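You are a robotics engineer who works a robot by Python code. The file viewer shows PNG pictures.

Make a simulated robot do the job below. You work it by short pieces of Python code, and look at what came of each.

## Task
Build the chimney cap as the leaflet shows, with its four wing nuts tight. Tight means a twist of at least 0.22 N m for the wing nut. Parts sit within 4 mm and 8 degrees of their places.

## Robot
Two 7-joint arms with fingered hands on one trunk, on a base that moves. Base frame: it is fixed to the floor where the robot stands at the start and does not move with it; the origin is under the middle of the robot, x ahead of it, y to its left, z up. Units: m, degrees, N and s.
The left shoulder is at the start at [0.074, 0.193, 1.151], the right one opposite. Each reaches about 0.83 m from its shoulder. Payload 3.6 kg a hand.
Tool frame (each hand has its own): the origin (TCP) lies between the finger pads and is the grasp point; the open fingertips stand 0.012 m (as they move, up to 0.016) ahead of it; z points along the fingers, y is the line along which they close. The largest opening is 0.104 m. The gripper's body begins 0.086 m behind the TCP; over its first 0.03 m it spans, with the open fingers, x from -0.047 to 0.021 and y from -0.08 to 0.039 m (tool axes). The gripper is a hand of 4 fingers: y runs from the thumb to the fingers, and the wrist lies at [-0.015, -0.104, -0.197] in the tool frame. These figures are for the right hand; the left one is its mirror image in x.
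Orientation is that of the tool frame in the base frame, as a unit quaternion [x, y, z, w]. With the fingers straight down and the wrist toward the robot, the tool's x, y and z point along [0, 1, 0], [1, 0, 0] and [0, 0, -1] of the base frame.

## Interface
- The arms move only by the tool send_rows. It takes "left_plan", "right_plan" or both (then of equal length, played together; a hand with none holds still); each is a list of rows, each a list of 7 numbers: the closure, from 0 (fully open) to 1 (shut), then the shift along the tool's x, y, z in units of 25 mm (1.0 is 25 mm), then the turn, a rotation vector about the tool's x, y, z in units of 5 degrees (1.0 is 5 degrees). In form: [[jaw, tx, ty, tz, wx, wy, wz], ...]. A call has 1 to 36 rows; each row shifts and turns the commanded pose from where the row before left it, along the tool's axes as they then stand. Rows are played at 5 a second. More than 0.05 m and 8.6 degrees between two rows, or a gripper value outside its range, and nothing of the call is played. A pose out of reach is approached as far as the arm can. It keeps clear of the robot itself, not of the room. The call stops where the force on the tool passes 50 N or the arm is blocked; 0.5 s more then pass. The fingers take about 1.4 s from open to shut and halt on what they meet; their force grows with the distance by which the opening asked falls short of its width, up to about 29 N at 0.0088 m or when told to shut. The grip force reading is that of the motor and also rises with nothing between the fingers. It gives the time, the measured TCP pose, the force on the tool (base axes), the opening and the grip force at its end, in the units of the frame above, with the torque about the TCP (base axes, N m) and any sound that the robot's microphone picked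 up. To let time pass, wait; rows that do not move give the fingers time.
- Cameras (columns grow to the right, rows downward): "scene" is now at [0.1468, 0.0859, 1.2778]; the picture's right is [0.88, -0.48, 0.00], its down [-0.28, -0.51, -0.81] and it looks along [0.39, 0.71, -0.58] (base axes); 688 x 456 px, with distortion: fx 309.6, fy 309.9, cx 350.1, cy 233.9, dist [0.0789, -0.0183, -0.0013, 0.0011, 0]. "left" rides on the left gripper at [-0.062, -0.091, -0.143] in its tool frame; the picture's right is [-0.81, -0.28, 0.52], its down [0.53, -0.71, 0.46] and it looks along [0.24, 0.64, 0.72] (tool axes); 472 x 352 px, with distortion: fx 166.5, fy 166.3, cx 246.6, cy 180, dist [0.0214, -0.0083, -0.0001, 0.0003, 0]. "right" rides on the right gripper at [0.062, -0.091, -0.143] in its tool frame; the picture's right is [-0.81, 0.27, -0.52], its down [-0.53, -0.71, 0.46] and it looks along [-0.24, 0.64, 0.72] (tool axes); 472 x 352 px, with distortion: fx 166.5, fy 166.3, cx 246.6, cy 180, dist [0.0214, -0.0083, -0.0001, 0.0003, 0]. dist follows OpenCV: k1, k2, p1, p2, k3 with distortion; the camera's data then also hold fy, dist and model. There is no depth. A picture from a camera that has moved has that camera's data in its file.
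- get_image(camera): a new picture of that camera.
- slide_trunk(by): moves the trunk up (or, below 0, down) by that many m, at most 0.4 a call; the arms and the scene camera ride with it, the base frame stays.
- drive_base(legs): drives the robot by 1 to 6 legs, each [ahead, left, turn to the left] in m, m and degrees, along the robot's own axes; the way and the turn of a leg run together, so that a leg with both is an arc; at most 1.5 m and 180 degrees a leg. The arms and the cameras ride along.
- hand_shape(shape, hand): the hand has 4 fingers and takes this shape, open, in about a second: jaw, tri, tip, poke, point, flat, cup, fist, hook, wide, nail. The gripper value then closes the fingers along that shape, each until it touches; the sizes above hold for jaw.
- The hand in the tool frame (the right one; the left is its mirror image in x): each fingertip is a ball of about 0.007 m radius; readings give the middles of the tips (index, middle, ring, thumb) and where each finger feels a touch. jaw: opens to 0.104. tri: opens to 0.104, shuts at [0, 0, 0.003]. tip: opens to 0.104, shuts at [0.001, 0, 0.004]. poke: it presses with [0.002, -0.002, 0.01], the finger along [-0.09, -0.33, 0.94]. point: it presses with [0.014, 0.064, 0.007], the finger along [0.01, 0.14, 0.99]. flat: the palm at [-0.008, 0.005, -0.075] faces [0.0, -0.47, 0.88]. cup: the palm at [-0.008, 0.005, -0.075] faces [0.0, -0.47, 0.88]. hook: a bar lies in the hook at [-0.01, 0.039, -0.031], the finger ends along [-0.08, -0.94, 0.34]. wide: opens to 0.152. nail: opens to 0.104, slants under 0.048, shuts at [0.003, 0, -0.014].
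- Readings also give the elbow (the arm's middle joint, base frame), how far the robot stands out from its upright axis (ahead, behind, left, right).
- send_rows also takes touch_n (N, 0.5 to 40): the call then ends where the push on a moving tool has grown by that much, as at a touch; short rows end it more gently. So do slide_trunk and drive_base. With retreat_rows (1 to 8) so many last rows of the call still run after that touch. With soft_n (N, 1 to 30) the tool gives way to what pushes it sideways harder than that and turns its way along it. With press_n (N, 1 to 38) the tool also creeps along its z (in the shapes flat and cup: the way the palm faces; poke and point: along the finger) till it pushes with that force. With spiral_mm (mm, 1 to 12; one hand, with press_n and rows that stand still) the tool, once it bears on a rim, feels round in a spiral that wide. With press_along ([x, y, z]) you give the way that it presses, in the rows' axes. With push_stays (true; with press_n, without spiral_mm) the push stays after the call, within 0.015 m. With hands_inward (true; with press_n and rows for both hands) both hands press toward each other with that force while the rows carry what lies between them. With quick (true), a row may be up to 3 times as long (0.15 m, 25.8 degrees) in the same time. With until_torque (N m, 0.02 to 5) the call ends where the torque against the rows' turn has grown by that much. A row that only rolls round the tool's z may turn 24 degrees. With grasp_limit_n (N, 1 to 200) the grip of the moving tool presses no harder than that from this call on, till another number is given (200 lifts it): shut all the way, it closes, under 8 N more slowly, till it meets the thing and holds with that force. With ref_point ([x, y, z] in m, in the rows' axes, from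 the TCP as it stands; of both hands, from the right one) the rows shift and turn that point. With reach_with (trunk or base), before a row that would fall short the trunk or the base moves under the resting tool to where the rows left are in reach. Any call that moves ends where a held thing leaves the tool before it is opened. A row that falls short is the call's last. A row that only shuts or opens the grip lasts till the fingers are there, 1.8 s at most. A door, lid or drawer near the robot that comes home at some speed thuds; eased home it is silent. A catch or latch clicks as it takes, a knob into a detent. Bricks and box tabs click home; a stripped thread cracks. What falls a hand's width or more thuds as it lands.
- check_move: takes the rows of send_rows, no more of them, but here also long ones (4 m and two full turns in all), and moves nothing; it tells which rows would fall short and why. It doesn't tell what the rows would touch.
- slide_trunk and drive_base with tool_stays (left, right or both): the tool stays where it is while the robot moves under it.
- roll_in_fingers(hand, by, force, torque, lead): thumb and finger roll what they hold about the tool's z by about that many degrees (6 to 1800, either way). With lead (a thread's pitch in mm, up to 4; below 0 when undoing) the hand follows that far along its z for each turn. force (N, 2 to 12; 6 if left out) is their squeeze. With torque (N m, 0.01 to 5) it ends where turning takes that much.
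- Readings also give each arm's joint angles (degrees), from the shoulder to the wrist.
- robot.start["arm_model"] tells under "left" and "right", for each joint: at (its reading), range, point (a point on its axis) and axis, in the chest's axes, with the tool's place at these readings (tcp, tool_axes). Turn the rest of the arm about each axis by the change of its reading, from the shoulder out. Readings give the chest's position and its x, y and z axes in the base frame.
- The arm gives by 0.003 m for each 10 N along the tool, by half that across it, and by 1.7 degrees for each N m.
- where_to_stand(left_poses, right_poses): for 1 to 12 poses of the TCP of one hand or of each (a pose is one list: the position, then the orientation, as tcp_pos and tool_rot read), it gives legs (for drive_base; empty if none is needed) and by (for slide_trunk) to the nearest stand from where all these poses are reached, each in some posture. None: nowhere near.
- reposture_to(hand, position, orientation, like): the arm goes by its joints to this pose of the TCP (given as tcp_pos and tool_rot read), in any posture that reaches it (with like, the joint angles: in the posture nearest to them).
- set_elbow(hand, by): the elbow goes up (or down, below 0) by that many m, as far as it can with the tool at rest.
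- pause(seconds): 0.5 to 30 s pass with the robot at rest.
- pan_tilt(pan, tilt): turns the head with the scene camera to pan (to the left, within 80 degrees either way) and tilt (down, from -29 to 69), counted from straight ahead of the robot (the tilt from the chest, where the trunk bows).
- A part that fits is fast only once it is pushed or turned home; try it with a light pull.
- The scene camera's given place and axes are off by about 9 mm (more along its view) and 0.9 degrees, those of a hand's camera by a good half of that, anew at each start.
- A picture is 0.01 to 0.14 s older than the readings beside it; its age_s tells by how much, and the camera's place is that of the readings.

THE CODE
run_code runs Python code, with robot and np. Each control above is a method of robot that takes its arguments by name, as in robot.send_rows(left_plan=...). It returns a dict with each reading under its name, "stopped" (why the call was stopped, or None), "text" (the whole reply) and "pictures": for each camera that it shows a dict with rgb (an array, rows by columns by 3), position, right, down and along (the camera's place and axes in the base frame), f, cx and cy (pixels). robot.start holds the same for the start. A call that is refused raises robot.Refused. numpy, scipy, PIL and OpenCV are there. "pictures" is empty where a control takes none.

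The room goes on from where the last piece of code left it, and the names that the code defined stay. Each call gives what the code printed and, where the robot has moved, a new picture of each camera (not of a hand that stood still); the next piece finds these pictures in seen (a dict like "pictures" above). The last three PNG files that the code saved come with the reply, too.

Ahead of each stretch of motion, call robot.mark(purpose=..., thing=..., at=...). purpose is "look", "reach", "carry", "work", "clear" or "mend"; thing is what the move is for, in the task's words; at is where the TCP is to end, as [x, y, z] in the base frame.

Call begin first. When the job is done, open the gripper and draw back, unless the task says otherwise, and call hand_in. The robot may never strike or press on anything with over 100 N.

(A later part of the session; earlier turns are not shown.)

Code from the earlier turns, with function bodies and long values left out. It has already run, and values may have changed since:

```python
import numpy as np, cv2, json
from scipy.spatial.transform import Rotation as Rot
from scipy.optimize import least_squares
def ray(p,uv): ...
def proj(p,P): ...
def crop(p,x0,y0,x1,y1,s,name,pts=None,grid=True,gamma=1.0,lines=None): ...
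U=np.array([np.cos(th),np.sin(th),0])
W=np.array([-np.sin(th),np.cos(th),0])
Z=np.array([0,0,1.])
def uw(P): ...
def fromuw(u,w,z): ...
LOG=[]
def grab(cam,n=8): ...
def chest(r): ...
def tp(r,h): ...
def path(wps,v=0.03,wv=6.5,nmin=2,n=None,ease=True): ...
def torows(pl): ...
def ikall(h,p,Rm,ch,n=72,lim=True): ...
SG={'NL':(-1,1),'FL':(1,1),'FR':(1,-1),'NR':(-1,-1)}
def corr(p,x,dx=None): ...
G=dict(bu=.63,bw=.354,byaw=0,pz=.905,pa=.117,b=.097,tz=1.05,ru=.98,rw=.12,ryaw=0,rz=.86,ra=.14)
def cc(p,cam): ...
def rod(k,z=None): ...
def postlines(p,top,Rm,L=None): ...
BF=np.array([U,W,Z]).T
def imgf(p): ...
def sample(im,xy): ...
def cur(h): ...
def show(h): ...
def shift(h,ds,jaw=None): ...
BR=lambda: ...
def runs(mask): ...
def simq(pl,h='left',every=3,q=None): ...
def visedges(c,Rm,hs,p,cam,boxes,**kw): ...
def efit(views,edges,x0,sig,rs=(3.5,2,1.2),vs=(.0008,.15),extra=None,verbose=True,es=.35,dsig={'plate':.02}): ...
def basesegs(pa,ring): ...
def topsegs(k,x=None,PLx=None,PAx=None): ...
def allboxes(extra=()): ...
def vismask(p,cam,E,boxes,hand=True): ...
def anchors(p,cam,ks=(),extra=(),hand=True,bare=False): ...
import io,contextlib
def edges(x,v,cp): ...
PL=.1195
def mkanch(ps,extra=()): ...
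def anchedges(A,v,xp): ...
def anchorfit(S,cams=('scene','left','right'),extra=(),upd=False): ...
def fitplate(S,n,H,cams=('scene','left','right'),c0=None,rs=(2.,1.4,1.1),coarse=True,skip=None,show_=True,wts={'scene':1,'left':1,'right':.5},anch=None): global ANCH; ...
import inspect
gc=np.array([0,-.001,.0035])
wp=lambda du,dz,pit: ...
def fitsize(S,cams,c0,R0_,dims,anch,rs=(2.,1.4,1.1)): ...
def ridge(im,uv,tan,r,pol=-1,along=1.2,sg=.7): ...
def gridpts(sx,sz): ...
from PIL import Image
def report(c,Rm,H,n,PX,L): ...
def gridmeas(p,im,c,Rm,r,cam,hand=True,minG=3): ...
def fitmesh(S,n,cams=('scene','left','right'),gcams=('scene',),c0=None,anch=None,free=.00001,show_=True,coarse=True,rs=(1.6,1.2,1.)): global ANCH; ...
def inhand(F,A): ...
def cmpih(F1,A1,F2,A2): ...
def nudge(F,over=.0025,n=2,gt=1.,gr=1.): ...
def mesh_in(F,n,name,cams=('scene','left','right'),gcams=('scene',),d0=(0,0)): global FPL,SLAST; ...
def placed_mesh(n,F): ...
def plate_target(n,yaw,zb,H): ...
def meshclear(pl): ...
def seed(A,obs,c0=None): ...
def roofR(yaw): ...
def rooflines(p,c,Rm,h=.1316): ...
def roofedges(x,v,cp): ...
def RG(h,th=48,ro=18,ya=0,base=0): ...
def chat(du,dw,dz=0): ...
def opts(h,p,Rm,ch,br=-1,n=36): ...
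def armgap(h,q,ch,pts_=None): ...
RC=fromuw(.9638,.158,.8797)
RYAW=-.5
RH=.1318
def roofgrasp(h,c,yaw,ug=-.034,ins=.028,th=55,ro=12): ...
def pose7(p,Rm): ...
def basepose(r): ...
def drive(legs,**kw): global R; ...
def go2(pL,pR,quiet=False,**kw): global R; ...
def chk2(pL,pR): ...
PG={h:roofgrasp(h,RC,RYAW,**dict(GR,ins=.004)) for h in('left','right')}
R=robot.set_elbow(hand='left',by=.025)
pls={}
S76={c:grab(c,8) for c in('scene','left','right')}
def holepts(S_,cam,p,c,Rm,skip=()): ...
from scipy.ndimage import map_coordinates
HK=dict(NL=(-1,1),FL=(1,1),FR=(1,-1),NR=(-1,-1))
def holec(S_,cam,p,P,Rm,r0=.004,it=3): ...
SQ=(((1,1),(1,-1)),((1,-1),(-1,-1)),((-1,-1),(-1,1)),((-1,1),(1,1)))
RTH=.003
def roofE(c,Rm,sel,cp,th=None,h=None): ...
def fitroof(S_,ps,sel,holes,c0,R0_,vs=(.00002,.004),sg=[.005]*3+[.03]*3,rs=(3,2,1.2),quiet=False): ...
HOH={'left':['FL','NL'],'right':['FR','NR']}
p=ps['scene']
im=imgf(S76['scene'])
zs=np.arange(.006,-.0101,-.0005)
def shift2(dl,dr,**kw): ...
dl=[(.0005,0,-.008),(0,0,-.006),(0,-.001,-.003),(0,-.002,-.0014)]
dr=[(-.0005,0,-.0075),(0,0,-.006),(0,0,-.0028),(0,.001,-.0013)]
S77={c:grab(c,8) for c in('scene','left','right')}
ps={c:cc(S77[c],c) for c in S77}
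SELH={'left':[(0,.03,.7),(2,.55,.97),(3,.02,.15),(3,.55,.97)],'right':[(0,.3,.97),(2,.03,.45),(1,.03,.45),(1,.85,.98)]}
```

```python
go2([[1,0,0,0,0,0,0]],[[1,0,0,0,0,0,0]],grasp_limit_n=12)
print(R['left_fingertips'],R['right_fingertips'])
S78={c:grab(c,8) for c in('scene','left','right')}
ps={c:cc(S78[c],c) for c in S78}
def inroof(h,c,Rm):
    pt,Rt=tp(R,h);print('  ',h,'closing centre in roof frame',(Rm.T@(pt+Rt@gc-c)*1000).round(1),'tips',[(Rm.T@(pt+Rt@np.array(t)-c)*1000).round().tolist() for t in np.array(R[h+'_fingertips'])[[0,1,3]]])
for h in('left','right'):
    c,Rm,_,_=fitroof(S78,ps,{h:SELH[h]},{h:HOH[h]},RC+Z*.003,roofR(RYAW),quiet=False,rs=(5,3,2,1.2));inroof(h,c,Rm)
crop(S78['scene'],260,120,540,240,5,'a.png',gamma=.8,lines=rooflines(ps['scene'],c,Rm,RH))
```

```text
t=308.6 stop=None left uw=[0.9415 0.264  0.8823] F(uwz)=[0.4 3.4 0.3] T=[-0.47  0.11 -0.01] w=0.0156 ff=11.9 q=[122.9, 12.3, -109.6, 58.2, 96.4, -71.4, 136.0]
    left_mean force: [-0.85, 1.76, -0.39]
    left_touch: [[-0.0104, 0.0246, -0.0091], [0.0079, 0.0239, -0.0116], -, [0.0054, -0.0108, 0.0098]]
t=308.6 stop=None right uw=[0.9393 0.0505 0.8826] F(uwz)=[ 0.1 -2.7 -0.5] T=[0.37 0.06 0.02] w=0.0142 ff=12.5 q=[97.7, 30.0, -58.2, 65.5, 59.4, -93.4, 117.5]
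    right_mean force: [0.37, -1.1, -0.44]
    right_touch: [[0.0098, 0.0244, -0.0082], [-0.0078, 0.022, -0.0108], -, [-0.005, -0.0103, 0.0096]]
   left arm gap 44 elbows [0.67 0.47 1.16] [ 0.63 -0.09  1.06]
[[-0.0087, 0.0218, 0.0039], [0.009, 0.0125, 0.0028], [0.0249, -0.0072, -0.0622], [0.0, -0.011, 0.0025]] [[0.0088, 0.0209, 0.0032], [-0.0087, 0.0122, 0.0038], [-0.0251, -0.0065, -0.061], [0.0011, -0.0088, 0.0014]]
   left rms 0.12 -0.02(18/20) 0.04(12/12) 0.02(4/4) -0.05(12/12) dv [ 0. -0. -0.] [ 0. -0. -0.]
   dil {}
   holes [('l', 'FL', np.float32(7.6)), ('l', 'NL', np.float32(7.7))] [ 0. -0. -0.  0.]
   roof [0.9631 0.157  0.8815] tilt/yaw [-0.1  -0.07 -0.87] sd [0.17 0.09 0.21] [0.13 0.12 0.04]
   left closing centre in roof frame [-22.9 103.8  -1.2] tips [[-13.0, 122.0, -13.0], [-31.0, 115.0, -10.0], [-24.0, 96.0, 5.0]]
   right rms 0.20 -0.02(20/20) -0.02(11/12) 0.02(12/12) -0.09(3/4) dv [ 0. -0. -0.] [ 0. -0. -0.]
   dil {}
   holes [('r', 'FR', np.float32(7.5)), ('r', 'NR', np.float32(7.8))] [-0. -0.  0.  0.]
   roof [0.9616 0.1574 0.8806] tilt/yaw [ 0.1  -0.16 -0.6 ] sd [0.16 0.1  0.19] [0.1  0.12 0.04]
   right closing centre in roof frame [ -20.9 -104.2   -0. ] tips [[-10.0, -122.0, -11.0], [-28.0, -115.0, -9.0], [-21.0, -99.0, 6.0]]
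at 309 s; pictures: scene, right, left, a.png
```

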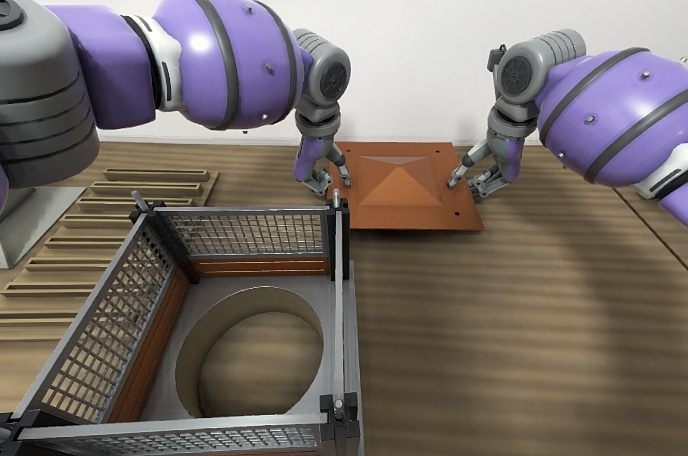

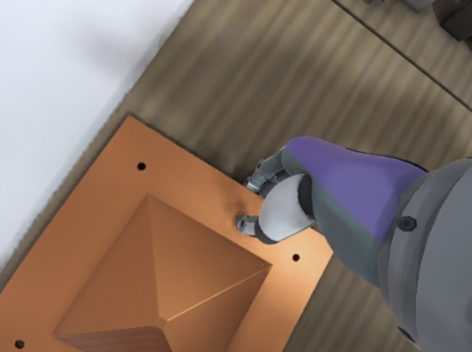

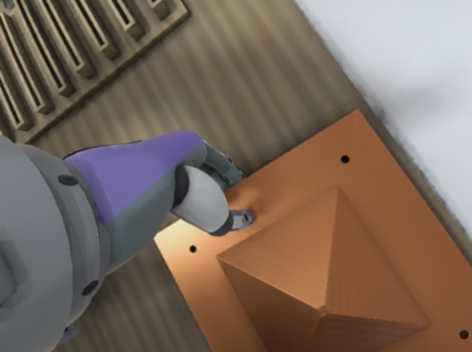

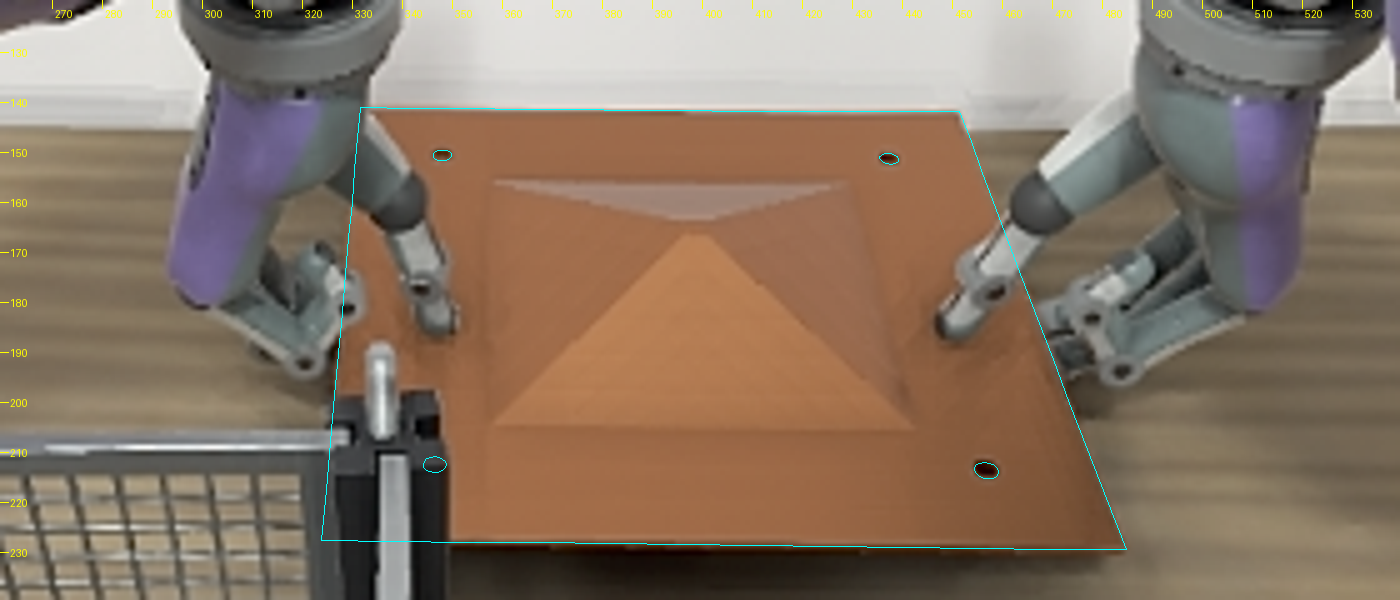

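```python
robot.mark(purpose='carry',thing='roof',at=(cur('left')[0]+Z*.02).tolist())
d=[(0,0,.002),(0,0,.004),(0,0,.006),(-.002,0,.005),(-.002,0,.003),(0,0,0),(0,0,0)]
shift2(d,d)
print(R['left_fingertips'],R['right_fingertips'])
S79={c:grab(c,8) for c in('scene','left','right')}
ps={c:cc(S79[c],c) for c in S79}
for h in('left','right'):
    c,Rm,_,_=fitroof(S79,ps,{h:SELH[h]},{h:HOH[h]},RC+Z*.020-U*.005,roofR(RYAW),quiet=False,rs=(6,4,2,1.2));inroof(h,c,Rm)
crop(S79['scene'],260,110,540,240,5,'a.png',gamma=.8,lines=rooflines(ps['scene'],c,Rm,RH))
```

```text
t=310.2 stop=None left uw=[0.9379 0.2633 0.9008] F(uwz)=[ 0.7  2.7 -3.4] T=[-0.51  0.06  0.01] w=0.0157 ff=11.9 q=[124.8, 13.4, -108.6, 60.7, 96.6, -73.3, 137.2]
    left_mean force: [-1.04, 2.87, -3.27]
    left_touch: [[-0.0099, 0.0251, -0.0092], [0.0076, 0.0236, -0.0123], -, [0.0048, -0.0113, 0.01]]
t=310.2 stop=None right uw=[0.9355 0.05   0.9024] F(uwz)=[ 0.6 -2.7 -3.5] T=[ 0.39  0.06 -0.02] w=0.0138 ff=12.3 q=[98.9, 30.8, -57.2, 67.6, 60.1, -96.0, 118.2]
    right_mean force: [0.74, -3.14, -3.32]
    right_touch: [[0.0095, 0.0241, -0.0085], [-0.0061, 0.0222, -0.01], -, [-0.005, -0.0089, 0.0102]]
   left arm gap 49 elbows [0.68 0.47 1.17] [ 0.62 -0.09  1.07]
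[[-0.0087, 0.0218, 0.0039], [0.009, 0.0125, 0.0028], [0.0247, -0.0048, -0.0651], [0.0001, -0.0101, 0.0017]] [[0.0089, 0.0219, 0.0036], [-0.0087, 0.0122, 0.0038], [-0.0245, -0.0045, -0.0661], [0.001, -0.0086, 0.0019]]
   left rms 0.13 -0.01(18/20) -0.04(12/12) 0.03(4/4) 0.03(12/12) dv [-0. -0. -0.] [0. 0. 0.]
   dil {}
   holes [('l', 'FL', np.float32(8.1)), ('l', 'NL', np.float32(8.1))] [-0. -0. -0.  0.]
   roof [0.9602 0.1573 0.8999] tilt/yaw [ 0.09  0.12 -0.62] sd [0.17 0.09 0.21] [0.13 0.12 0.04]
   left closing centre in roof frame [-23.2 102.9  -1.5] tips [[-13.0, 121.0, -14.0], [-31.0, 114.0, -10.0], [-24.0, 97.0, 5.0]]
   right rms 0.19 0.03(19/20) 0.09(11/12) -0.05(12/12) -0.69(2/4) dv [ 0.  0. -0.] [ 0. -0. -0.]
   dil {('right', 'roof'): 0.62}
   holes [('r', 'FR', np.float32(7.4)), ('r', 'NR', np.float32(8.2))] [-3.   0.   0.1  0. ]
   roof [0.9579 0.1572 0.9008] tilt/yaw [-0.37 -1.55 -0.31] sd [0.19 0.13 0.22] [0.12 0.15 0.05]
   right closing centre in roof frame [ -21.5 -104.5   -0.7] tips [[-11.0, -123.0, -13.0], [-29.0, -115.0, -10.0], [-21.0, -99.0, 5.0]]
at 310 s; pictures: scene, right, left, a.png
```

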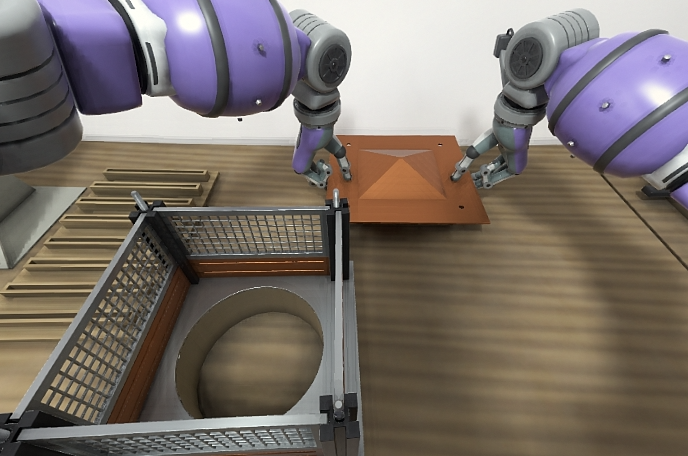

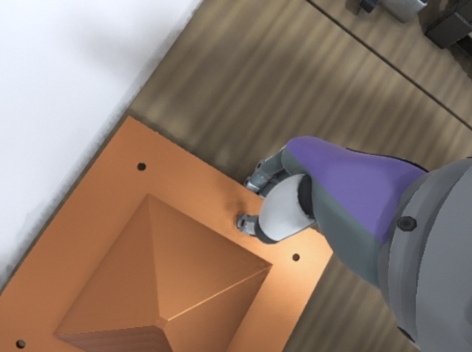

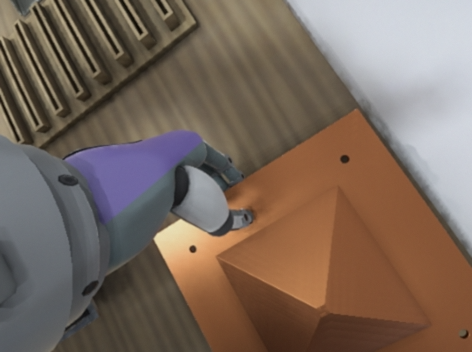

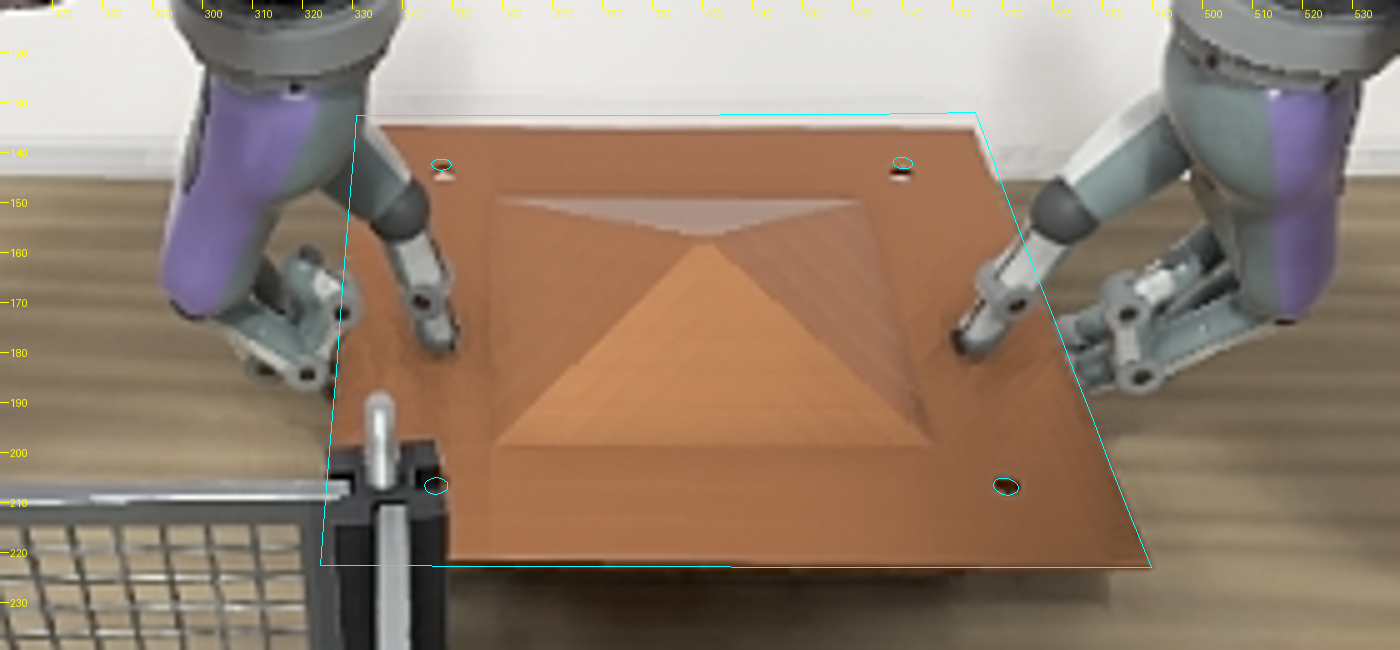

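```python
c_l,Rm_l,_,_=fitroof(S79,ps,{'left':SELH['left']},{'left':HOH['left']},RC+Z*.020-U*.005,roofR(RYAW),quiet=True,rs=(6,4,2,1.2))
def setroof(c,Rm):
    global RHELD
    RHELD={}
    for h in('left','right'):
        p,Rt,_=cur(h);RHELD[h]=(Rm.T@(p-c),Rm.T@Rt)
def roofnow():
    o=[]
    for h in('left','right'):
        p,Rt,_=cur(h);Rm=Rt@RHELD[h][1].T;o.append((p-Rm@RHELD[h][0],Rm))
    return (o[0][0]+o[1][0])/2,Rot.from_matrix([o[0][1],o[1][1]]).mean().as_matrix()
def roofpath(wps,**kw):
    c,Rm=roofnow();setroof(c,Rm);pl=path([(c,Rm,1)]+[(a,b,1) for a,b in wps],**kw)
    return [[(a+b@RHELD[h][0],b@RHELD[h][1],1) for a,b,_ in pl] for h in('left','right')]
setroof(c_l,Rm_l)
CC=(rod('NL',0)+rod('FR',0))/2;print(uw(CC))
for du,dw in((-.10,.08),(-.14,.08)):
    ch=(chest(R)[0]+U*du+W*dw,chest(R)[1]);print(du,dw)
    for h in('left','right'):
        for z in(1.10,1.038):
            p=CC+Z*z+BR()@RHELD[h][0];Rt=BR()@RHELD[h][1];Q,EL=ikall(h,p,Rt,ch,36);ok=(Q[:,5]<0)&(Q[:,1]<100)&(Q[:,1]>-15)
            print('  ',h,z,[(q.round().astype(int).tolist(),round(float(e[2]),2)) for q,e in zip(Q[ok],EL[ok])][:3])
pls=roofpath([(fromuw(.945,.16,.99),roofR(-.5)),(fromuw(.905,.17,1.07),roofR(0)),(fromuw(.85,.185,1.102),roofR(.5))],v=.028)
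print(len(pls[0]));chk2(*pls)
for h,pl in zip(('left','right'),pls): simq(pl,h,every=3)
```

```text
roof [0.9602 0.1573 0.8999] tilt/yaw [ 0.09  0.12 -0.62] sd [0.17 0.09 0.21] [0.13 0.12 0.04]
[0.6184 0.3548 0.    ]
-0.1 0.08
   left 1.1 [([130, 52, -66, 126, 107, -112, 170], 1.2), ([144, 55, -82, 126, 110, -103, 167], 1.24), ([158, 55, -100, 126, 113, -95, 164], 1.28)]
   left 1.038 [([119, 54, -66, 132, 97, -108, 171], 1.16), ([134, 57, -83, 132, 100, -99, 169], 1.2), ([150, 57, -101, 132, 104, -90, 167], 1.25)]
   right 1.1 [([165, 40, -108, 121, 117, -84, 162], 1.33), ([154, 41, -95, 121, 113, -92, 165], 1.29), ([143, 41, -82, 121, 109, -100, 169], 1.26)]
   right 1.038 [([167, 37, -122, 126, 113, -70, 163], 1.34), ([158, 40, -111, 126, 108, -78, 167], 1.3), ([146, 43, -98, 126, 104, -87, 169], 1.26)]
-0.14 0.08
   left 1.1 [([129, 50, -68, 118, 102, -112, 164], 1.2), ([142, 52, -84, 118, 106, -103, 161], 1.24), ([155, 51, -100, 118, 110, -95, 159], 1.27)]
   left 1.038 [([119, 52, -68, 124, 93, -108, 164], 1.16), ([133, 54, -84, 124, 97, -99, 163], 1.2), ([147, 54, -101, 124, 101, -90, 162], 1.24)]
   right 1.1 [([162, 37, -109, 112, 115, -84, 156], 1.32), ([152, 39, -97, 112, 110, -92, 159], 1.29), ([141, 39, -84, 112, 105, -100, 162], 1.25)]
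   right 1.038 [([164, 34, -122, 118, 113, -70, 158], 1.33), ([155, 38, -111, 118, 107, -79, 161], 1.3), ([145, 40, -99, 118, 102, -87, 163], 1.26)]
12
   CHECK: every row is in reach
left fingertips at the last pose, as now bent (base frame): [[0.698, 0.554, 1.09], [0.682, 0.541, 1.094], [0.65, 0.557, 1.156], [0.695, 0.527, 1.108]]
right fingertips at the last pose, as now bent (base frame): [[0.776, 0.323, 1.091], [0.756, 0.325, 1.094], [0.74, 0.291, 1.157], [0.758, 0.342, 1.108]]
0 [0.94 0.26 0.91] [ 126.   14. -108.   62.   97.  -75.  138.] [0.68 0.48 1.18] 0.0 0.112
3 [0.92 0.27 0.99] [ 134.   16. -106.   67.  100.  -81.  139.] [0.67 0.49 1.22] 0.0 0.13
6 [0.89 0.27 1.06] [ 142.   20. -103.   74.  104.  -87.  143.] [0.65 0.51 1.26] 0.0 0.147
9 [0.84 0.29 1.1 ] [ 148.   28. -101.   88.  107.  -91.  150.] [0.62 0.55 1.29] 0.0 0.159
10 [0.83 0.29 1.1 ] [ 149.   29. -101.   91.  108.  -91.  152.] [0.62 0.56 1.29] 0.0 0.161
0 [0.93 0.05 0.91] [100.  31. -57.  69.  60. -98. 119.] [ 0.63 -0.09  1.07] 0.0 0.273
3 [0.92 0.05 0.99] [ 106.   32.  -55.   73.   63. -106.  121.] [ 0.63 -0.1   1.1 ] 0.0 0.276
6 [0.89 0.06 1.06] [ 112.   33.  -54.   79.   69. -115.  126.] [ 0.63 -0.11  1.14] 0.0 0.279
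9 [0.84 0.07 1.1 ] [ 122.   40.  -63.   91.   85. -115.  138.] [ 0.61 -0.13  1.18] 0.0 0.283
10 [0.83 0.08 1.1 ] [ 123.   41.  -64.   94.   87. -115.  140.] [ 0.61 -0.14  1.18] 0.0 0.283
at 310 s; pictures: scene
```

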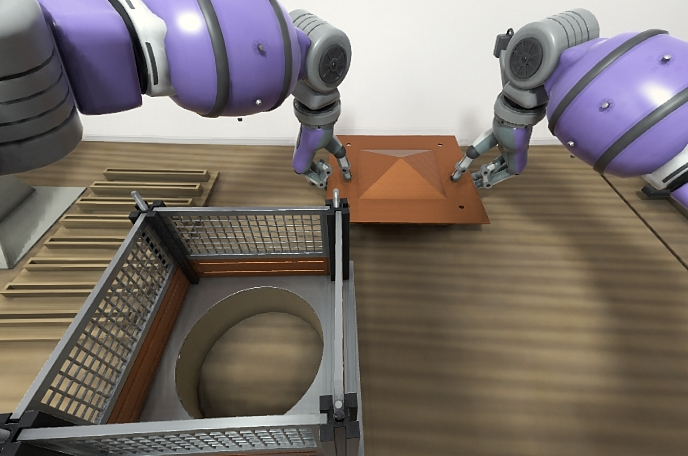

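```python
robot.mark(purpose='carry',thing='roof',at=(CC+Z*1.038+BR()@RHELD['left'][0]).tolist())
go2(*pls)
S80={c:grab(c,6) for c in('scene','left','right')}
ps={c:cc(S80[c],c) for c in S80};c0,R0_=roofnow();print(uw(c0))
for h in('left','right'):
    c,Rm,_,_=fitroof(S80,ps,{h:SELH[h]},{h:HOH[h]},c0,R0_,quiet=True,rs=(3,2,1.2));inroof(h,c,Rm)
for du,dw in((-.10,.08),(-.14,.085),(-.18,.085)):
    off=-U*du-W*dw
    pl2=roofpath([(CC+Z*1.095+off,BR()),(CC+Z*1.038+off,BR())],v=.028);print(du,end=' ');r=robot.check_move(left_plan=torows(pl2[0]),right_plan=torows(pl2[1]));print(r['text'].split('\n')[0][:300])
```

```text
t=312.9 stop=None left uw=[0.8245 0.2919 1.1051] F(uwz)=[ 0.7  2.9 -4.3] T=[-0.42  0.06  0.02] w=0.0154 ff=11.8 q=[149.3, 29.5, -101.3, 91.6, 108.3, -90.5, 151.5]
    left_touch: [[-0.0102, 0.0243, -0.0107], [0.008, 0.0242, -0.0111], -, [0.0048, -0.0096, 0.0095]]
t=312.9 stop=None right uw=[0.8255 0.0764 1.1028] F(uwz)=[-0.6 -3.5 -3.3] T=[ 0.52  0.07 -0.02] w=0.0126 ff=12.4 q=[134.3, 44.2, -80.4, 94.5, 95.3, -104.8, 140.2]
    right_touch: [[0.0093, 0.0239, -0.0069], [-0.0063, 0.0223, -0.0086], -, [-0.0039, -0.0097, 0.0098]]
   left arm gap 104 elbows [0.62 0.56 1.29] [ 0.59 -0.15  1.22]
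[0.8497 0.1849 1.1021]
   roof [0.8474 0.1862 1.1016] tilt/yaw [ 0.6  -0.38  0.4 ] sd [0.2  0.12 0.23] [0.16 0.14 0.07]
   left closing centre in roof frame [-21.7 103.    0.3] tips [[-11.0, 120.0, -11.0], [-30.0, 114.0, -8.0], [-23.0, 97.0, 6.0]]
   roof [0.8464 0.1865 1.1016] tilt/yaw [ 0.83 -0.79  0.31] sd [0.2  0.11 0.53] [0.32 0.19 0.04]
   right closing centre in roof frame [ -21.1 -107.2    0.8] tips [[-11.0, -126.0, -11.0], [-28.0, -117.0, -9.0], [-21.0, -102.0, 7.0]]
-0.1 every row is in reach
-0.14 every row is in reach
-0.18 every row is in reach
at 313 s; pictures: scene, right, left
```

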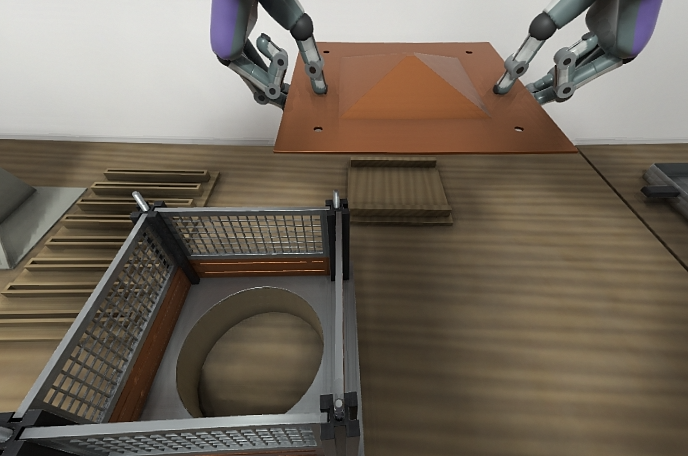

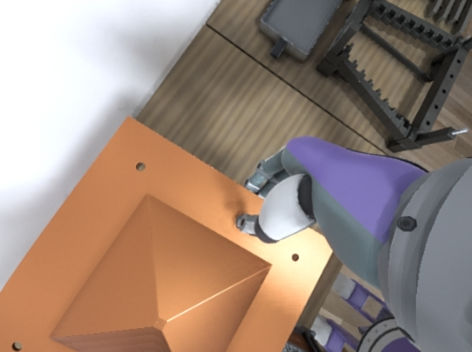

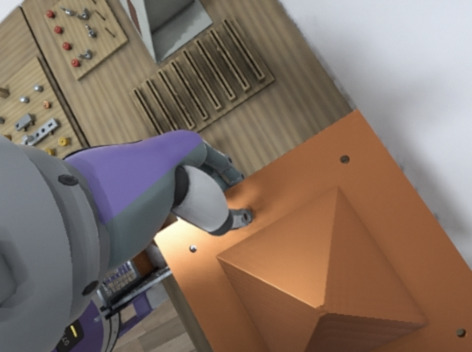

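```python
drive([[-.14,.087,0]])
show('left');show('right')
c0,R0_=roofnow();print(uw(c0))
pls=roofpath([(CC+Z*1.095+(c0-CC)*[.3,.3,0],roofR(1.8)),(CC+Z*1.088,BR())],v=.026)
r=chk2(*pls)
S81={c:grab(c,6) for c in('scene','left','right')}
```

```text
314.6 None [0.0374, 0.3613, 17.5] [0.149  0.3313 0.    ] chest [0.205  0.3326 1.1636]
left [0.6852 0.3826 1.1053] [0.6849 0.3829 1.1053]
right [0.6861 0.1678 1.1042] [0.6857 0.1675 1.1033]
t=314.6 stop=None left uw=[0.6849 0.3829 1.1053] F(uwz)=[ 0.7  4.5 -3. ] T=[-0.48  0.03  0.04] w=0.015 ff=12.7 q=[149.3, 29.4, -101.3, 91.4, 108.3, -90.7, 151.5]
    left_touch: [[-0.0098, 0.0245, -0.0085], [0.0083, 0.0238, -0.0107], -, [0.0049, -0.0105, 0.0096]]
t=314.6 stop=None right uw=[0.6857 0.1675 1.1033] F(uwz)=[-0.1 -3.9 -2.7] T=[ 0.51  0.12 -0.06] w=0.0126 ff=12.3 q=[134.3, 44.1, -80.4, 94.2, 95.3, -104.8, 140.1]
    right_touch: [[0.0104, 0.0237, -0.0071], [-0.0073, 0.0222, -0.0093], -, [-0.0051, -0.0089, 0.0106]]
[0.7094 0.2758 1.103 ]
   CHECK: every row is in reach
left fingertips at the last pose, as now bent (base frame): [[0.422, 0.639, 1.076], [0.407, 0.627, 1.079], [0.374, 0.642, 1.142], [0.42, 0.613, 1.094]]
right fingertips at the last pose, as now bent (base frame): [[0.507, 0.411, 1.074], [0.487, 0.413, 1.076], [0.472, 0.378, 1.14], [0.489, 0.429, 1.091]]
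at 315 s; pictures: scene, right, left
```

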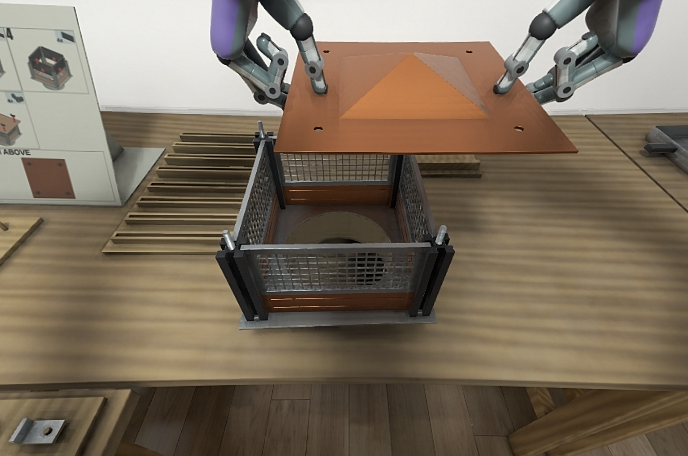

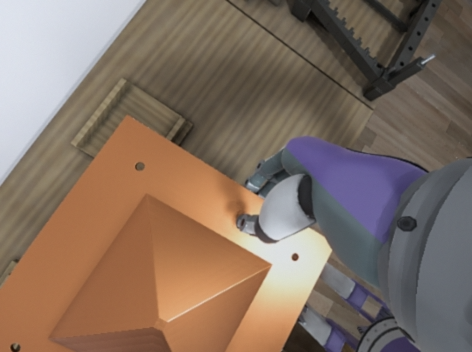

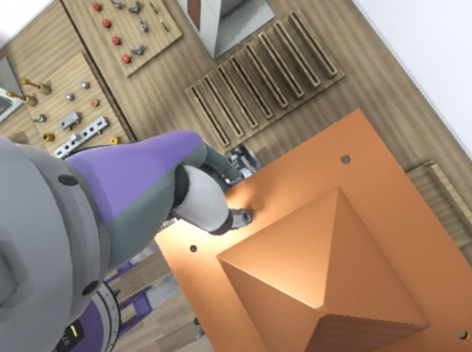

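```python
roofbox=lambda c,Rm:(c,Rm,np.array([RH+.003,RH+.003,.004]))
c0,R0_=roofnow()
A81=anchorfit(S81,('scene',),[roofbox(c0,R0_)])
p=A81[0]['scene'];t=np.linspace(0,2*np.pi,17)
L=[proj(p,rod(k,1.0548)+np.c_[.003*np.cos(t),.003*np.sin(t),0*t]) for k in SG]
for k in SG: L+=postlines(p,rod(k,G['pz']+PL),BR())[:1]
crop(S81['scene'],205,110,465,340,5,'a.png',gamma=.7,lines=L,pts=A81[2]['scene'])
pls=roofpath([(CC+Z*1.097+(c0-CC)*[.35,.35,0],roofR(1.8)),(CC+Z*1.083,BR()),(CC+Z*1.067,BR())],v=.024)
r=robot.check_move(left_plan=torows(pls[0]),right_plan=torows(pls[1]));print(r['text'].split('\n')[0])
if 'every row' in r['text']:
    go2(*pls)
    S82={c:grab(c,8) for c in('scene','left','right')}
    c0,R0_=roofnow();ps={c:cc(S82[c],c) for c in S82}
    crop(S82['scene'],130,90,560,350,3,'b.png',gamma=.7,lines=rooflines(ps['scene'],c0,R0_,RH))
```

```text
scene rms 0.25 -  dv [ 0.2 -0.4  0.6] [ 0.02 -0.08 -0.14]
   posts {'NL': [0.1, 0.1, 0.2], 'FL': [0.2, -0.0, 0.3], 'FR': [-0.0, -0.0, 0.0], 'NR': [-0.7, 0.0, 1.7]}
every row is in reach
t=316.7 stop=None left uw=[0.5908 0.4589 1.0706] F(uwz)=[-1.1  3.5 -3.6] T=[-0.46  0.06  0.03] w=0.0146 ff=12.0 q=[152.3, 51.0, -102.6, 120.9, 106.4, -89.7, 160.9]
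    left_touch: [[-0.0097, 0.0251, -0.0078], [0.0084, 0.0245, -0.0109], -, [0.0048, -0.01, 0.0101]]
t=316.7 stop=None right uw=[0.5972 0.2454 1.0667] F(uwz)=[ 0.2 -3.6 -2.3] T=[ 0.48  0.14 -0.06] w=0.0142 ff=12.4 q=[138.2, 42.9, -87.0, 116.8, 101.6, -96.5, 161.9]
    right_touch: [[0.0095, 0.0241, -0.0073], [-0.0073, 0.0219, -0.009], -, [-0.0053, -0.0094, 0.0103]]
   left arm gap 184 elbows [0.41 0.74 1.27] [ 0.45 -0.06  1.24]
at 317 s; pictures: scene, right, left, a.png, b.png
```

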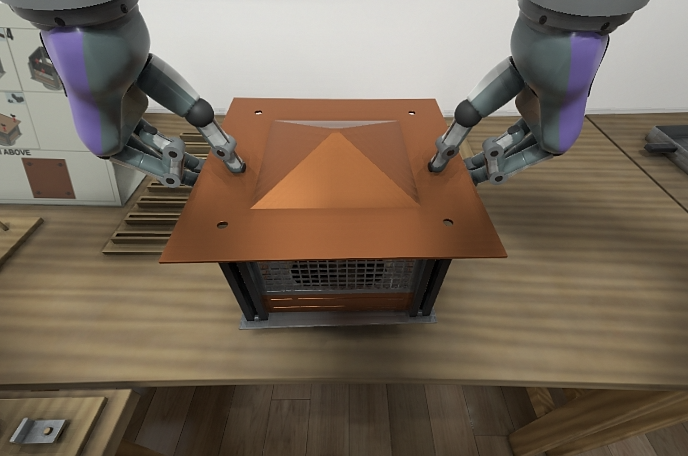

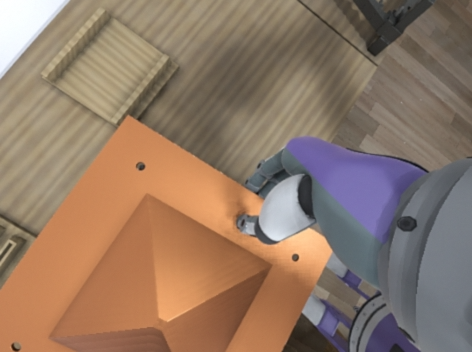

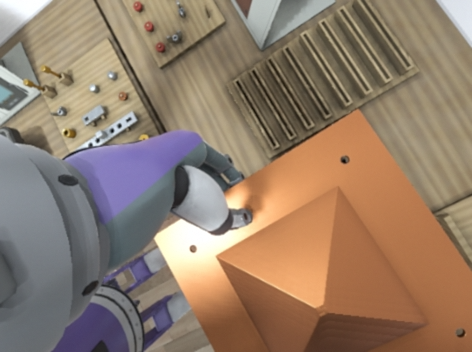

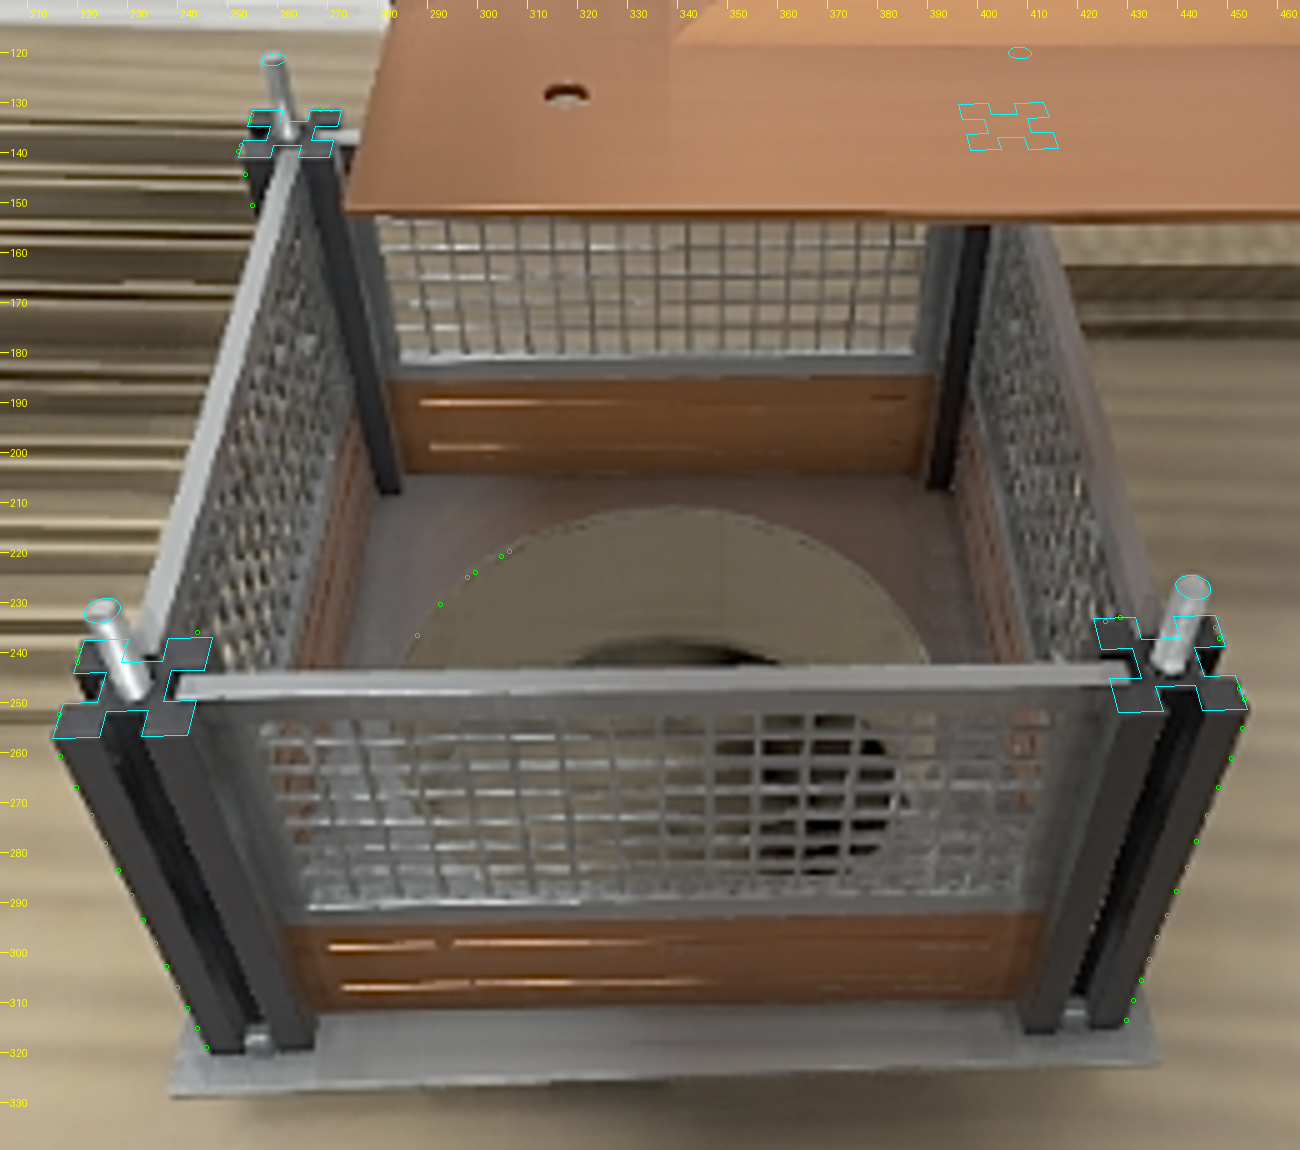

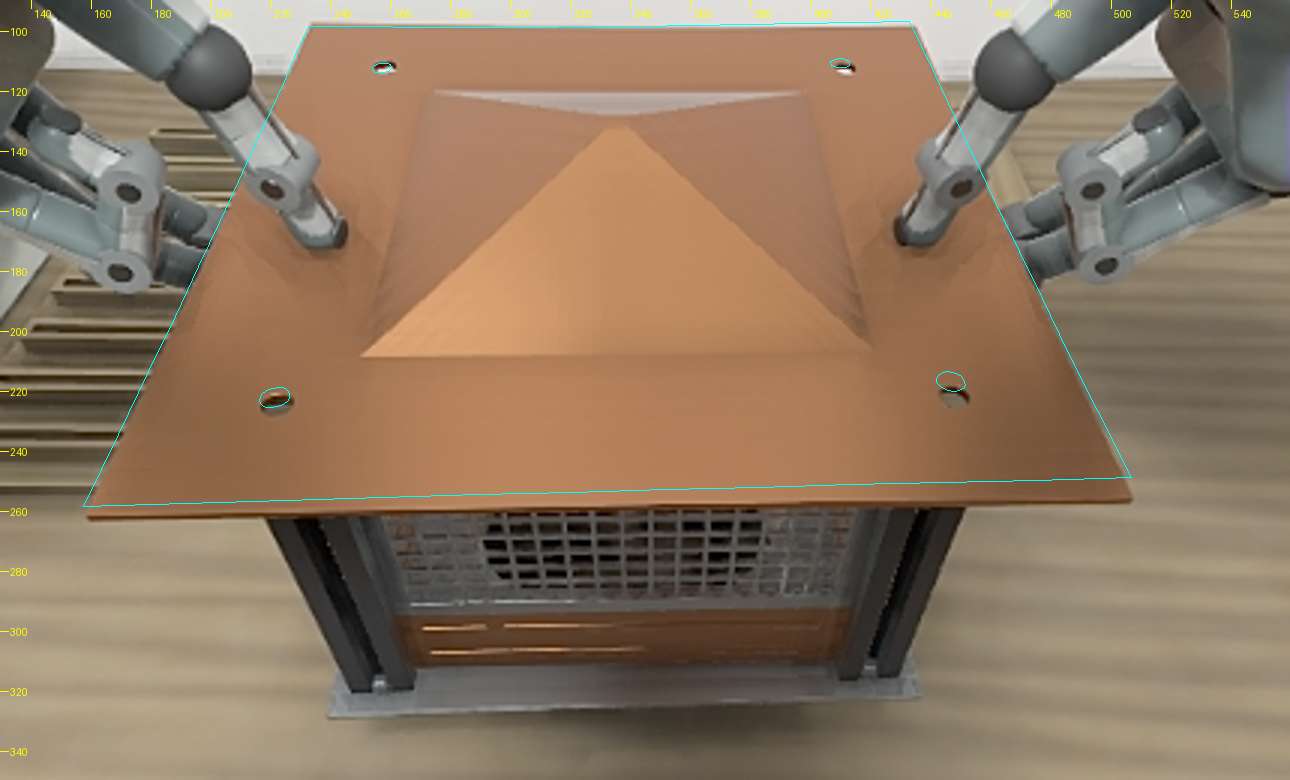

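```python
import cv2
def shiftpx(a,b,box):
    x0,y0,x1,y1=box;A=imgf(a).mean(2)[y0:y1,x0:x1].astype(np.float32);B=imgf(b).mean(2)[y0:y1,x0:x1].astype(np.float32)
    hp=lambda I:cv2.GaussianBlur(I,(0,0),.8)-cv2.GaussianBlur(I,(0,0),5)
    M=np.eye(2,3,dtype=np.float32);cc_,M=cv2.findTransformECC(hp(A),hp(B),M,cv2.MOTION_TRANSLATION,(3,80,1e-5),None,1);return M[:,2],cc_
REF=[((232,280,275,335),fromuw(.51,.447,.94)),((400,278,445,332),fromuw(.517,.255,.94)),((5,405,110,455),fromuw(.41,.66,.86)),((5,150,90,215),fromuw(.79,.85,.88)),((95,225,160,262),fromuw(.68,.68,.865)),((635,120,686,175),fromuw(1.0,-.45,.87))]
def trackscene(S_,ref=(S81,A81)):
    p0=ref[1][0]['scene'];obs=[]
    for box,P in REF:
        try: d,q=shiftpx(ref[0]['scene'],S_['scene'],box)
        except Exception as e: continue
        uv=np.array([(box[0]+box[2])/2,(box[1]+box[3])/2]);r_=np.ravel(ray(p0,uv));r_/=np.linalg.norm(r_)
        if q>.8: obs.append((p0['position']+r_*np.linalg.norm(P-p0['position']),uv+d,d))
    f=lambda x:np.r_[np.concatenate([np.ravel(proj(corr(p0,x),P))-q for P,q,_ in obs])/.05,x[:3]/.003,x[3:]/.003]
    s=least_squares(f,np.zeros(6),x_scale=[.001]*6,loss='soft_l1');print('   track',[np.round(o[2],2).tolist() for o in obs],(s.x[:3]*1000).round(2),np.degrees(s.x[3:]).round(3))
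    return corr(p0,s.x)
SELS=[(0,.03,.97),(1,.03,.3),(1,.72,.97),(2,.03,.97),(3,.03,.28),(3,.7,.97)]
def lookroof(S_,c0=None,tile=True):
    c0,R0_=c0 or roofnow();psc=trackscene(S_)
    c,Rm,VV,pts=fitroof(S_,{'scene':psc},{'scene':SELS},{},c0,R0_,rs=(7,4,2,1.2),sg=[.01]*3+[.05]*3)
    for k in HK:
        d=c+Rm@np.array([*HK[k],0])*.095-rod(k,1.0548);print('  ',k,'hole - rod tip (u,w,z of top)',(uw(d)*1000).round(1))
    crop(S_['scene'],150,85,520,275,4,'a.png',gamma=.7,lines=rooflines(psc,c,Rm,RH),pts=pts['scene'])
    T=[];t=np.linspace(0,2*np.pi,25)
    for h in('left','right'):
        p=cc(S_[h],h)
        with contextlib.redirect_stdout(io.StringIO()): ch_,Rh_,_,_=fitroof(S_,{h:p},{h:SELH[h]},{},c,Rm,quiet=True,rs=(4,2,1.2))
        print('  ',h,'camera says roof is off by',(uw(ch_-c)*1000).round(1),Rot.from_matrix(BF.T@Rh_@Rm.T@BF).as_rotvec(degrees=True).round(2))
        toh=lambda P:ch_+((P-c)@Rm)@Rh_.T
        for k in HOH[h]:
            P=ch_+Rh_@np.array([*HK[k],0])*.095;g=np.linspace(.008,-.008,320);Q=P+g[:,None,None]*Rh_[:,0]+g[None,:,None]*Rh_[:,1]
            uv=proj(p,Q.reshape(-1,3)).reshape(320,320,2);im=np.stack([map_coordinates(imgf(S_[h])[...,i],[uv[...,1],uv[...,0]],order=3) for i in range(3)],2)
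            im=(np.clip(im/255,0,1)**.7*255).astype(np.uint8).copy()
            tip=toh(rod(k,1.0548));d=tip-p['position'];X=p['position']+d*((P-p['position'])@Rh_[:,2])/(d@Rh_[:,2])-P
            px=lambda X:(int(160-X@Rh_[:,1]*20000),int(160-X@Rh_[:,0]*20000))
            cv2.circle(im,(160,160),80,(0,255,255),1);cv2.circle(im,px(X),60,(0,255,0),1);cv2.putText(im,k,(5,20),0,.7,(255,255,255),2);T.append(im)
    Image.fromarray(np.vstack([np.hstack([T[0],T[2]]),np.hstack([T[1],T[3]])])).save('b.png')
    return c,Rm
RP=lookroof(S82)
```

```text
Traceback (most recent call last):
  File "code155", line 39, in <module>
    RP=lookroof(S82)
  File "code155", line 19, in lookroof
    c0,R0_=c0 or roofnow();psc=trackscene(S_)
                               ~~~~~~~~~~^^^^
  File "code155", line 13, in trackscene
    if q>.8: obs.append((p0['position']+r_*np.linalg.norm(P-p0['position']),uv+d,d))
                         ~~~~~~~~~~~~~~^~~~~~~~~~~~~~~~~~~~~~~~~~~~~~~~~~~~
ValueError: operands could not be broadcast together with shapes (3,) (6,)
at 317 s; pictures: none, as the robot has not moved
```

```python
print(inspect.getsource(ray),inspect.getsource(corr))
exec(inspect.getsource(trackscene).replace("r_=np.ravel(ray(p0,uv));","r_=np.array(ray(p0,uv)[1]);"))
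RP=lookroof(S82)
```

```text
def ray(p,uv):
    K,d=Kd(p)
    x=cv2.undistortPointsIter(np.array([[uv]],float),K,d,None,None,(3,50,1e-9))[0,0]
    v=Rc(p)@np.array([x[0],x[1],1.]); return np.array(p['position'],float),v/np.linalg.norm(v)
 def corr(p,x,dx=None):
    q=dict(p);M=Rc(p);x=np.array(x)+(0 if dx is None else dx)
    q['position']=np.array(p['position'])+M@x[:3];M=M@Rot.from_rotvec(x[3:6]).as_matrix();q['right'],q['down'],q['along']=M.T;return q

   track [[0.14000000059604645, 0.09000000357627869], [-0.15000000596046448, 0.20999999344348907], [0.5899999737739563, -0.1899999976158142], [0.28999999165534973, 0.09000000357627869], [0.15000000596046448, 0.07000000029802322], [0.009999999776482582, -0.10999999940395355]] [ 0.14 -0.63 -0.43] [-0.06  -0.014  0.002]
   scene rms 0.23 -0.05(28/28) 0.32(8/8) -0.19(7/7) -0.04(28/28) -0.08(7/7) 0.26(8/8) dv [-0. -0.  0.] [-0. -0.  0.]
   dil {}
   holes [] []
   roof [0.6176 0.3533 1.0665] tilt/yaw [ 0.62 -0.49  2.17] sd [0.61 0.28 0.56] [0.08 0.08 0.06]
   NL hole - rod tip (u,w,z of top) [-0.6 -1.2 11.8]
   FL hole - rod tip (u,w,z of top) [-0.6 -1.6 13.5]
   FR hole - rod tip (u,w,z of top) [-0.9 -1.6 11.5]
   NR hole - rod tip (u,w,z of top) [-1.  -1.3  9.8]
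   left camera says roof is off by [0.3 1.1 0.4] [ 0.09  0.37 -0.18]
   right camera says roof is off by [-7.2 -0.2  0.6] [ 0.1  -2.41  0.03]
at 317 s; pictures: a.png, b.png
```

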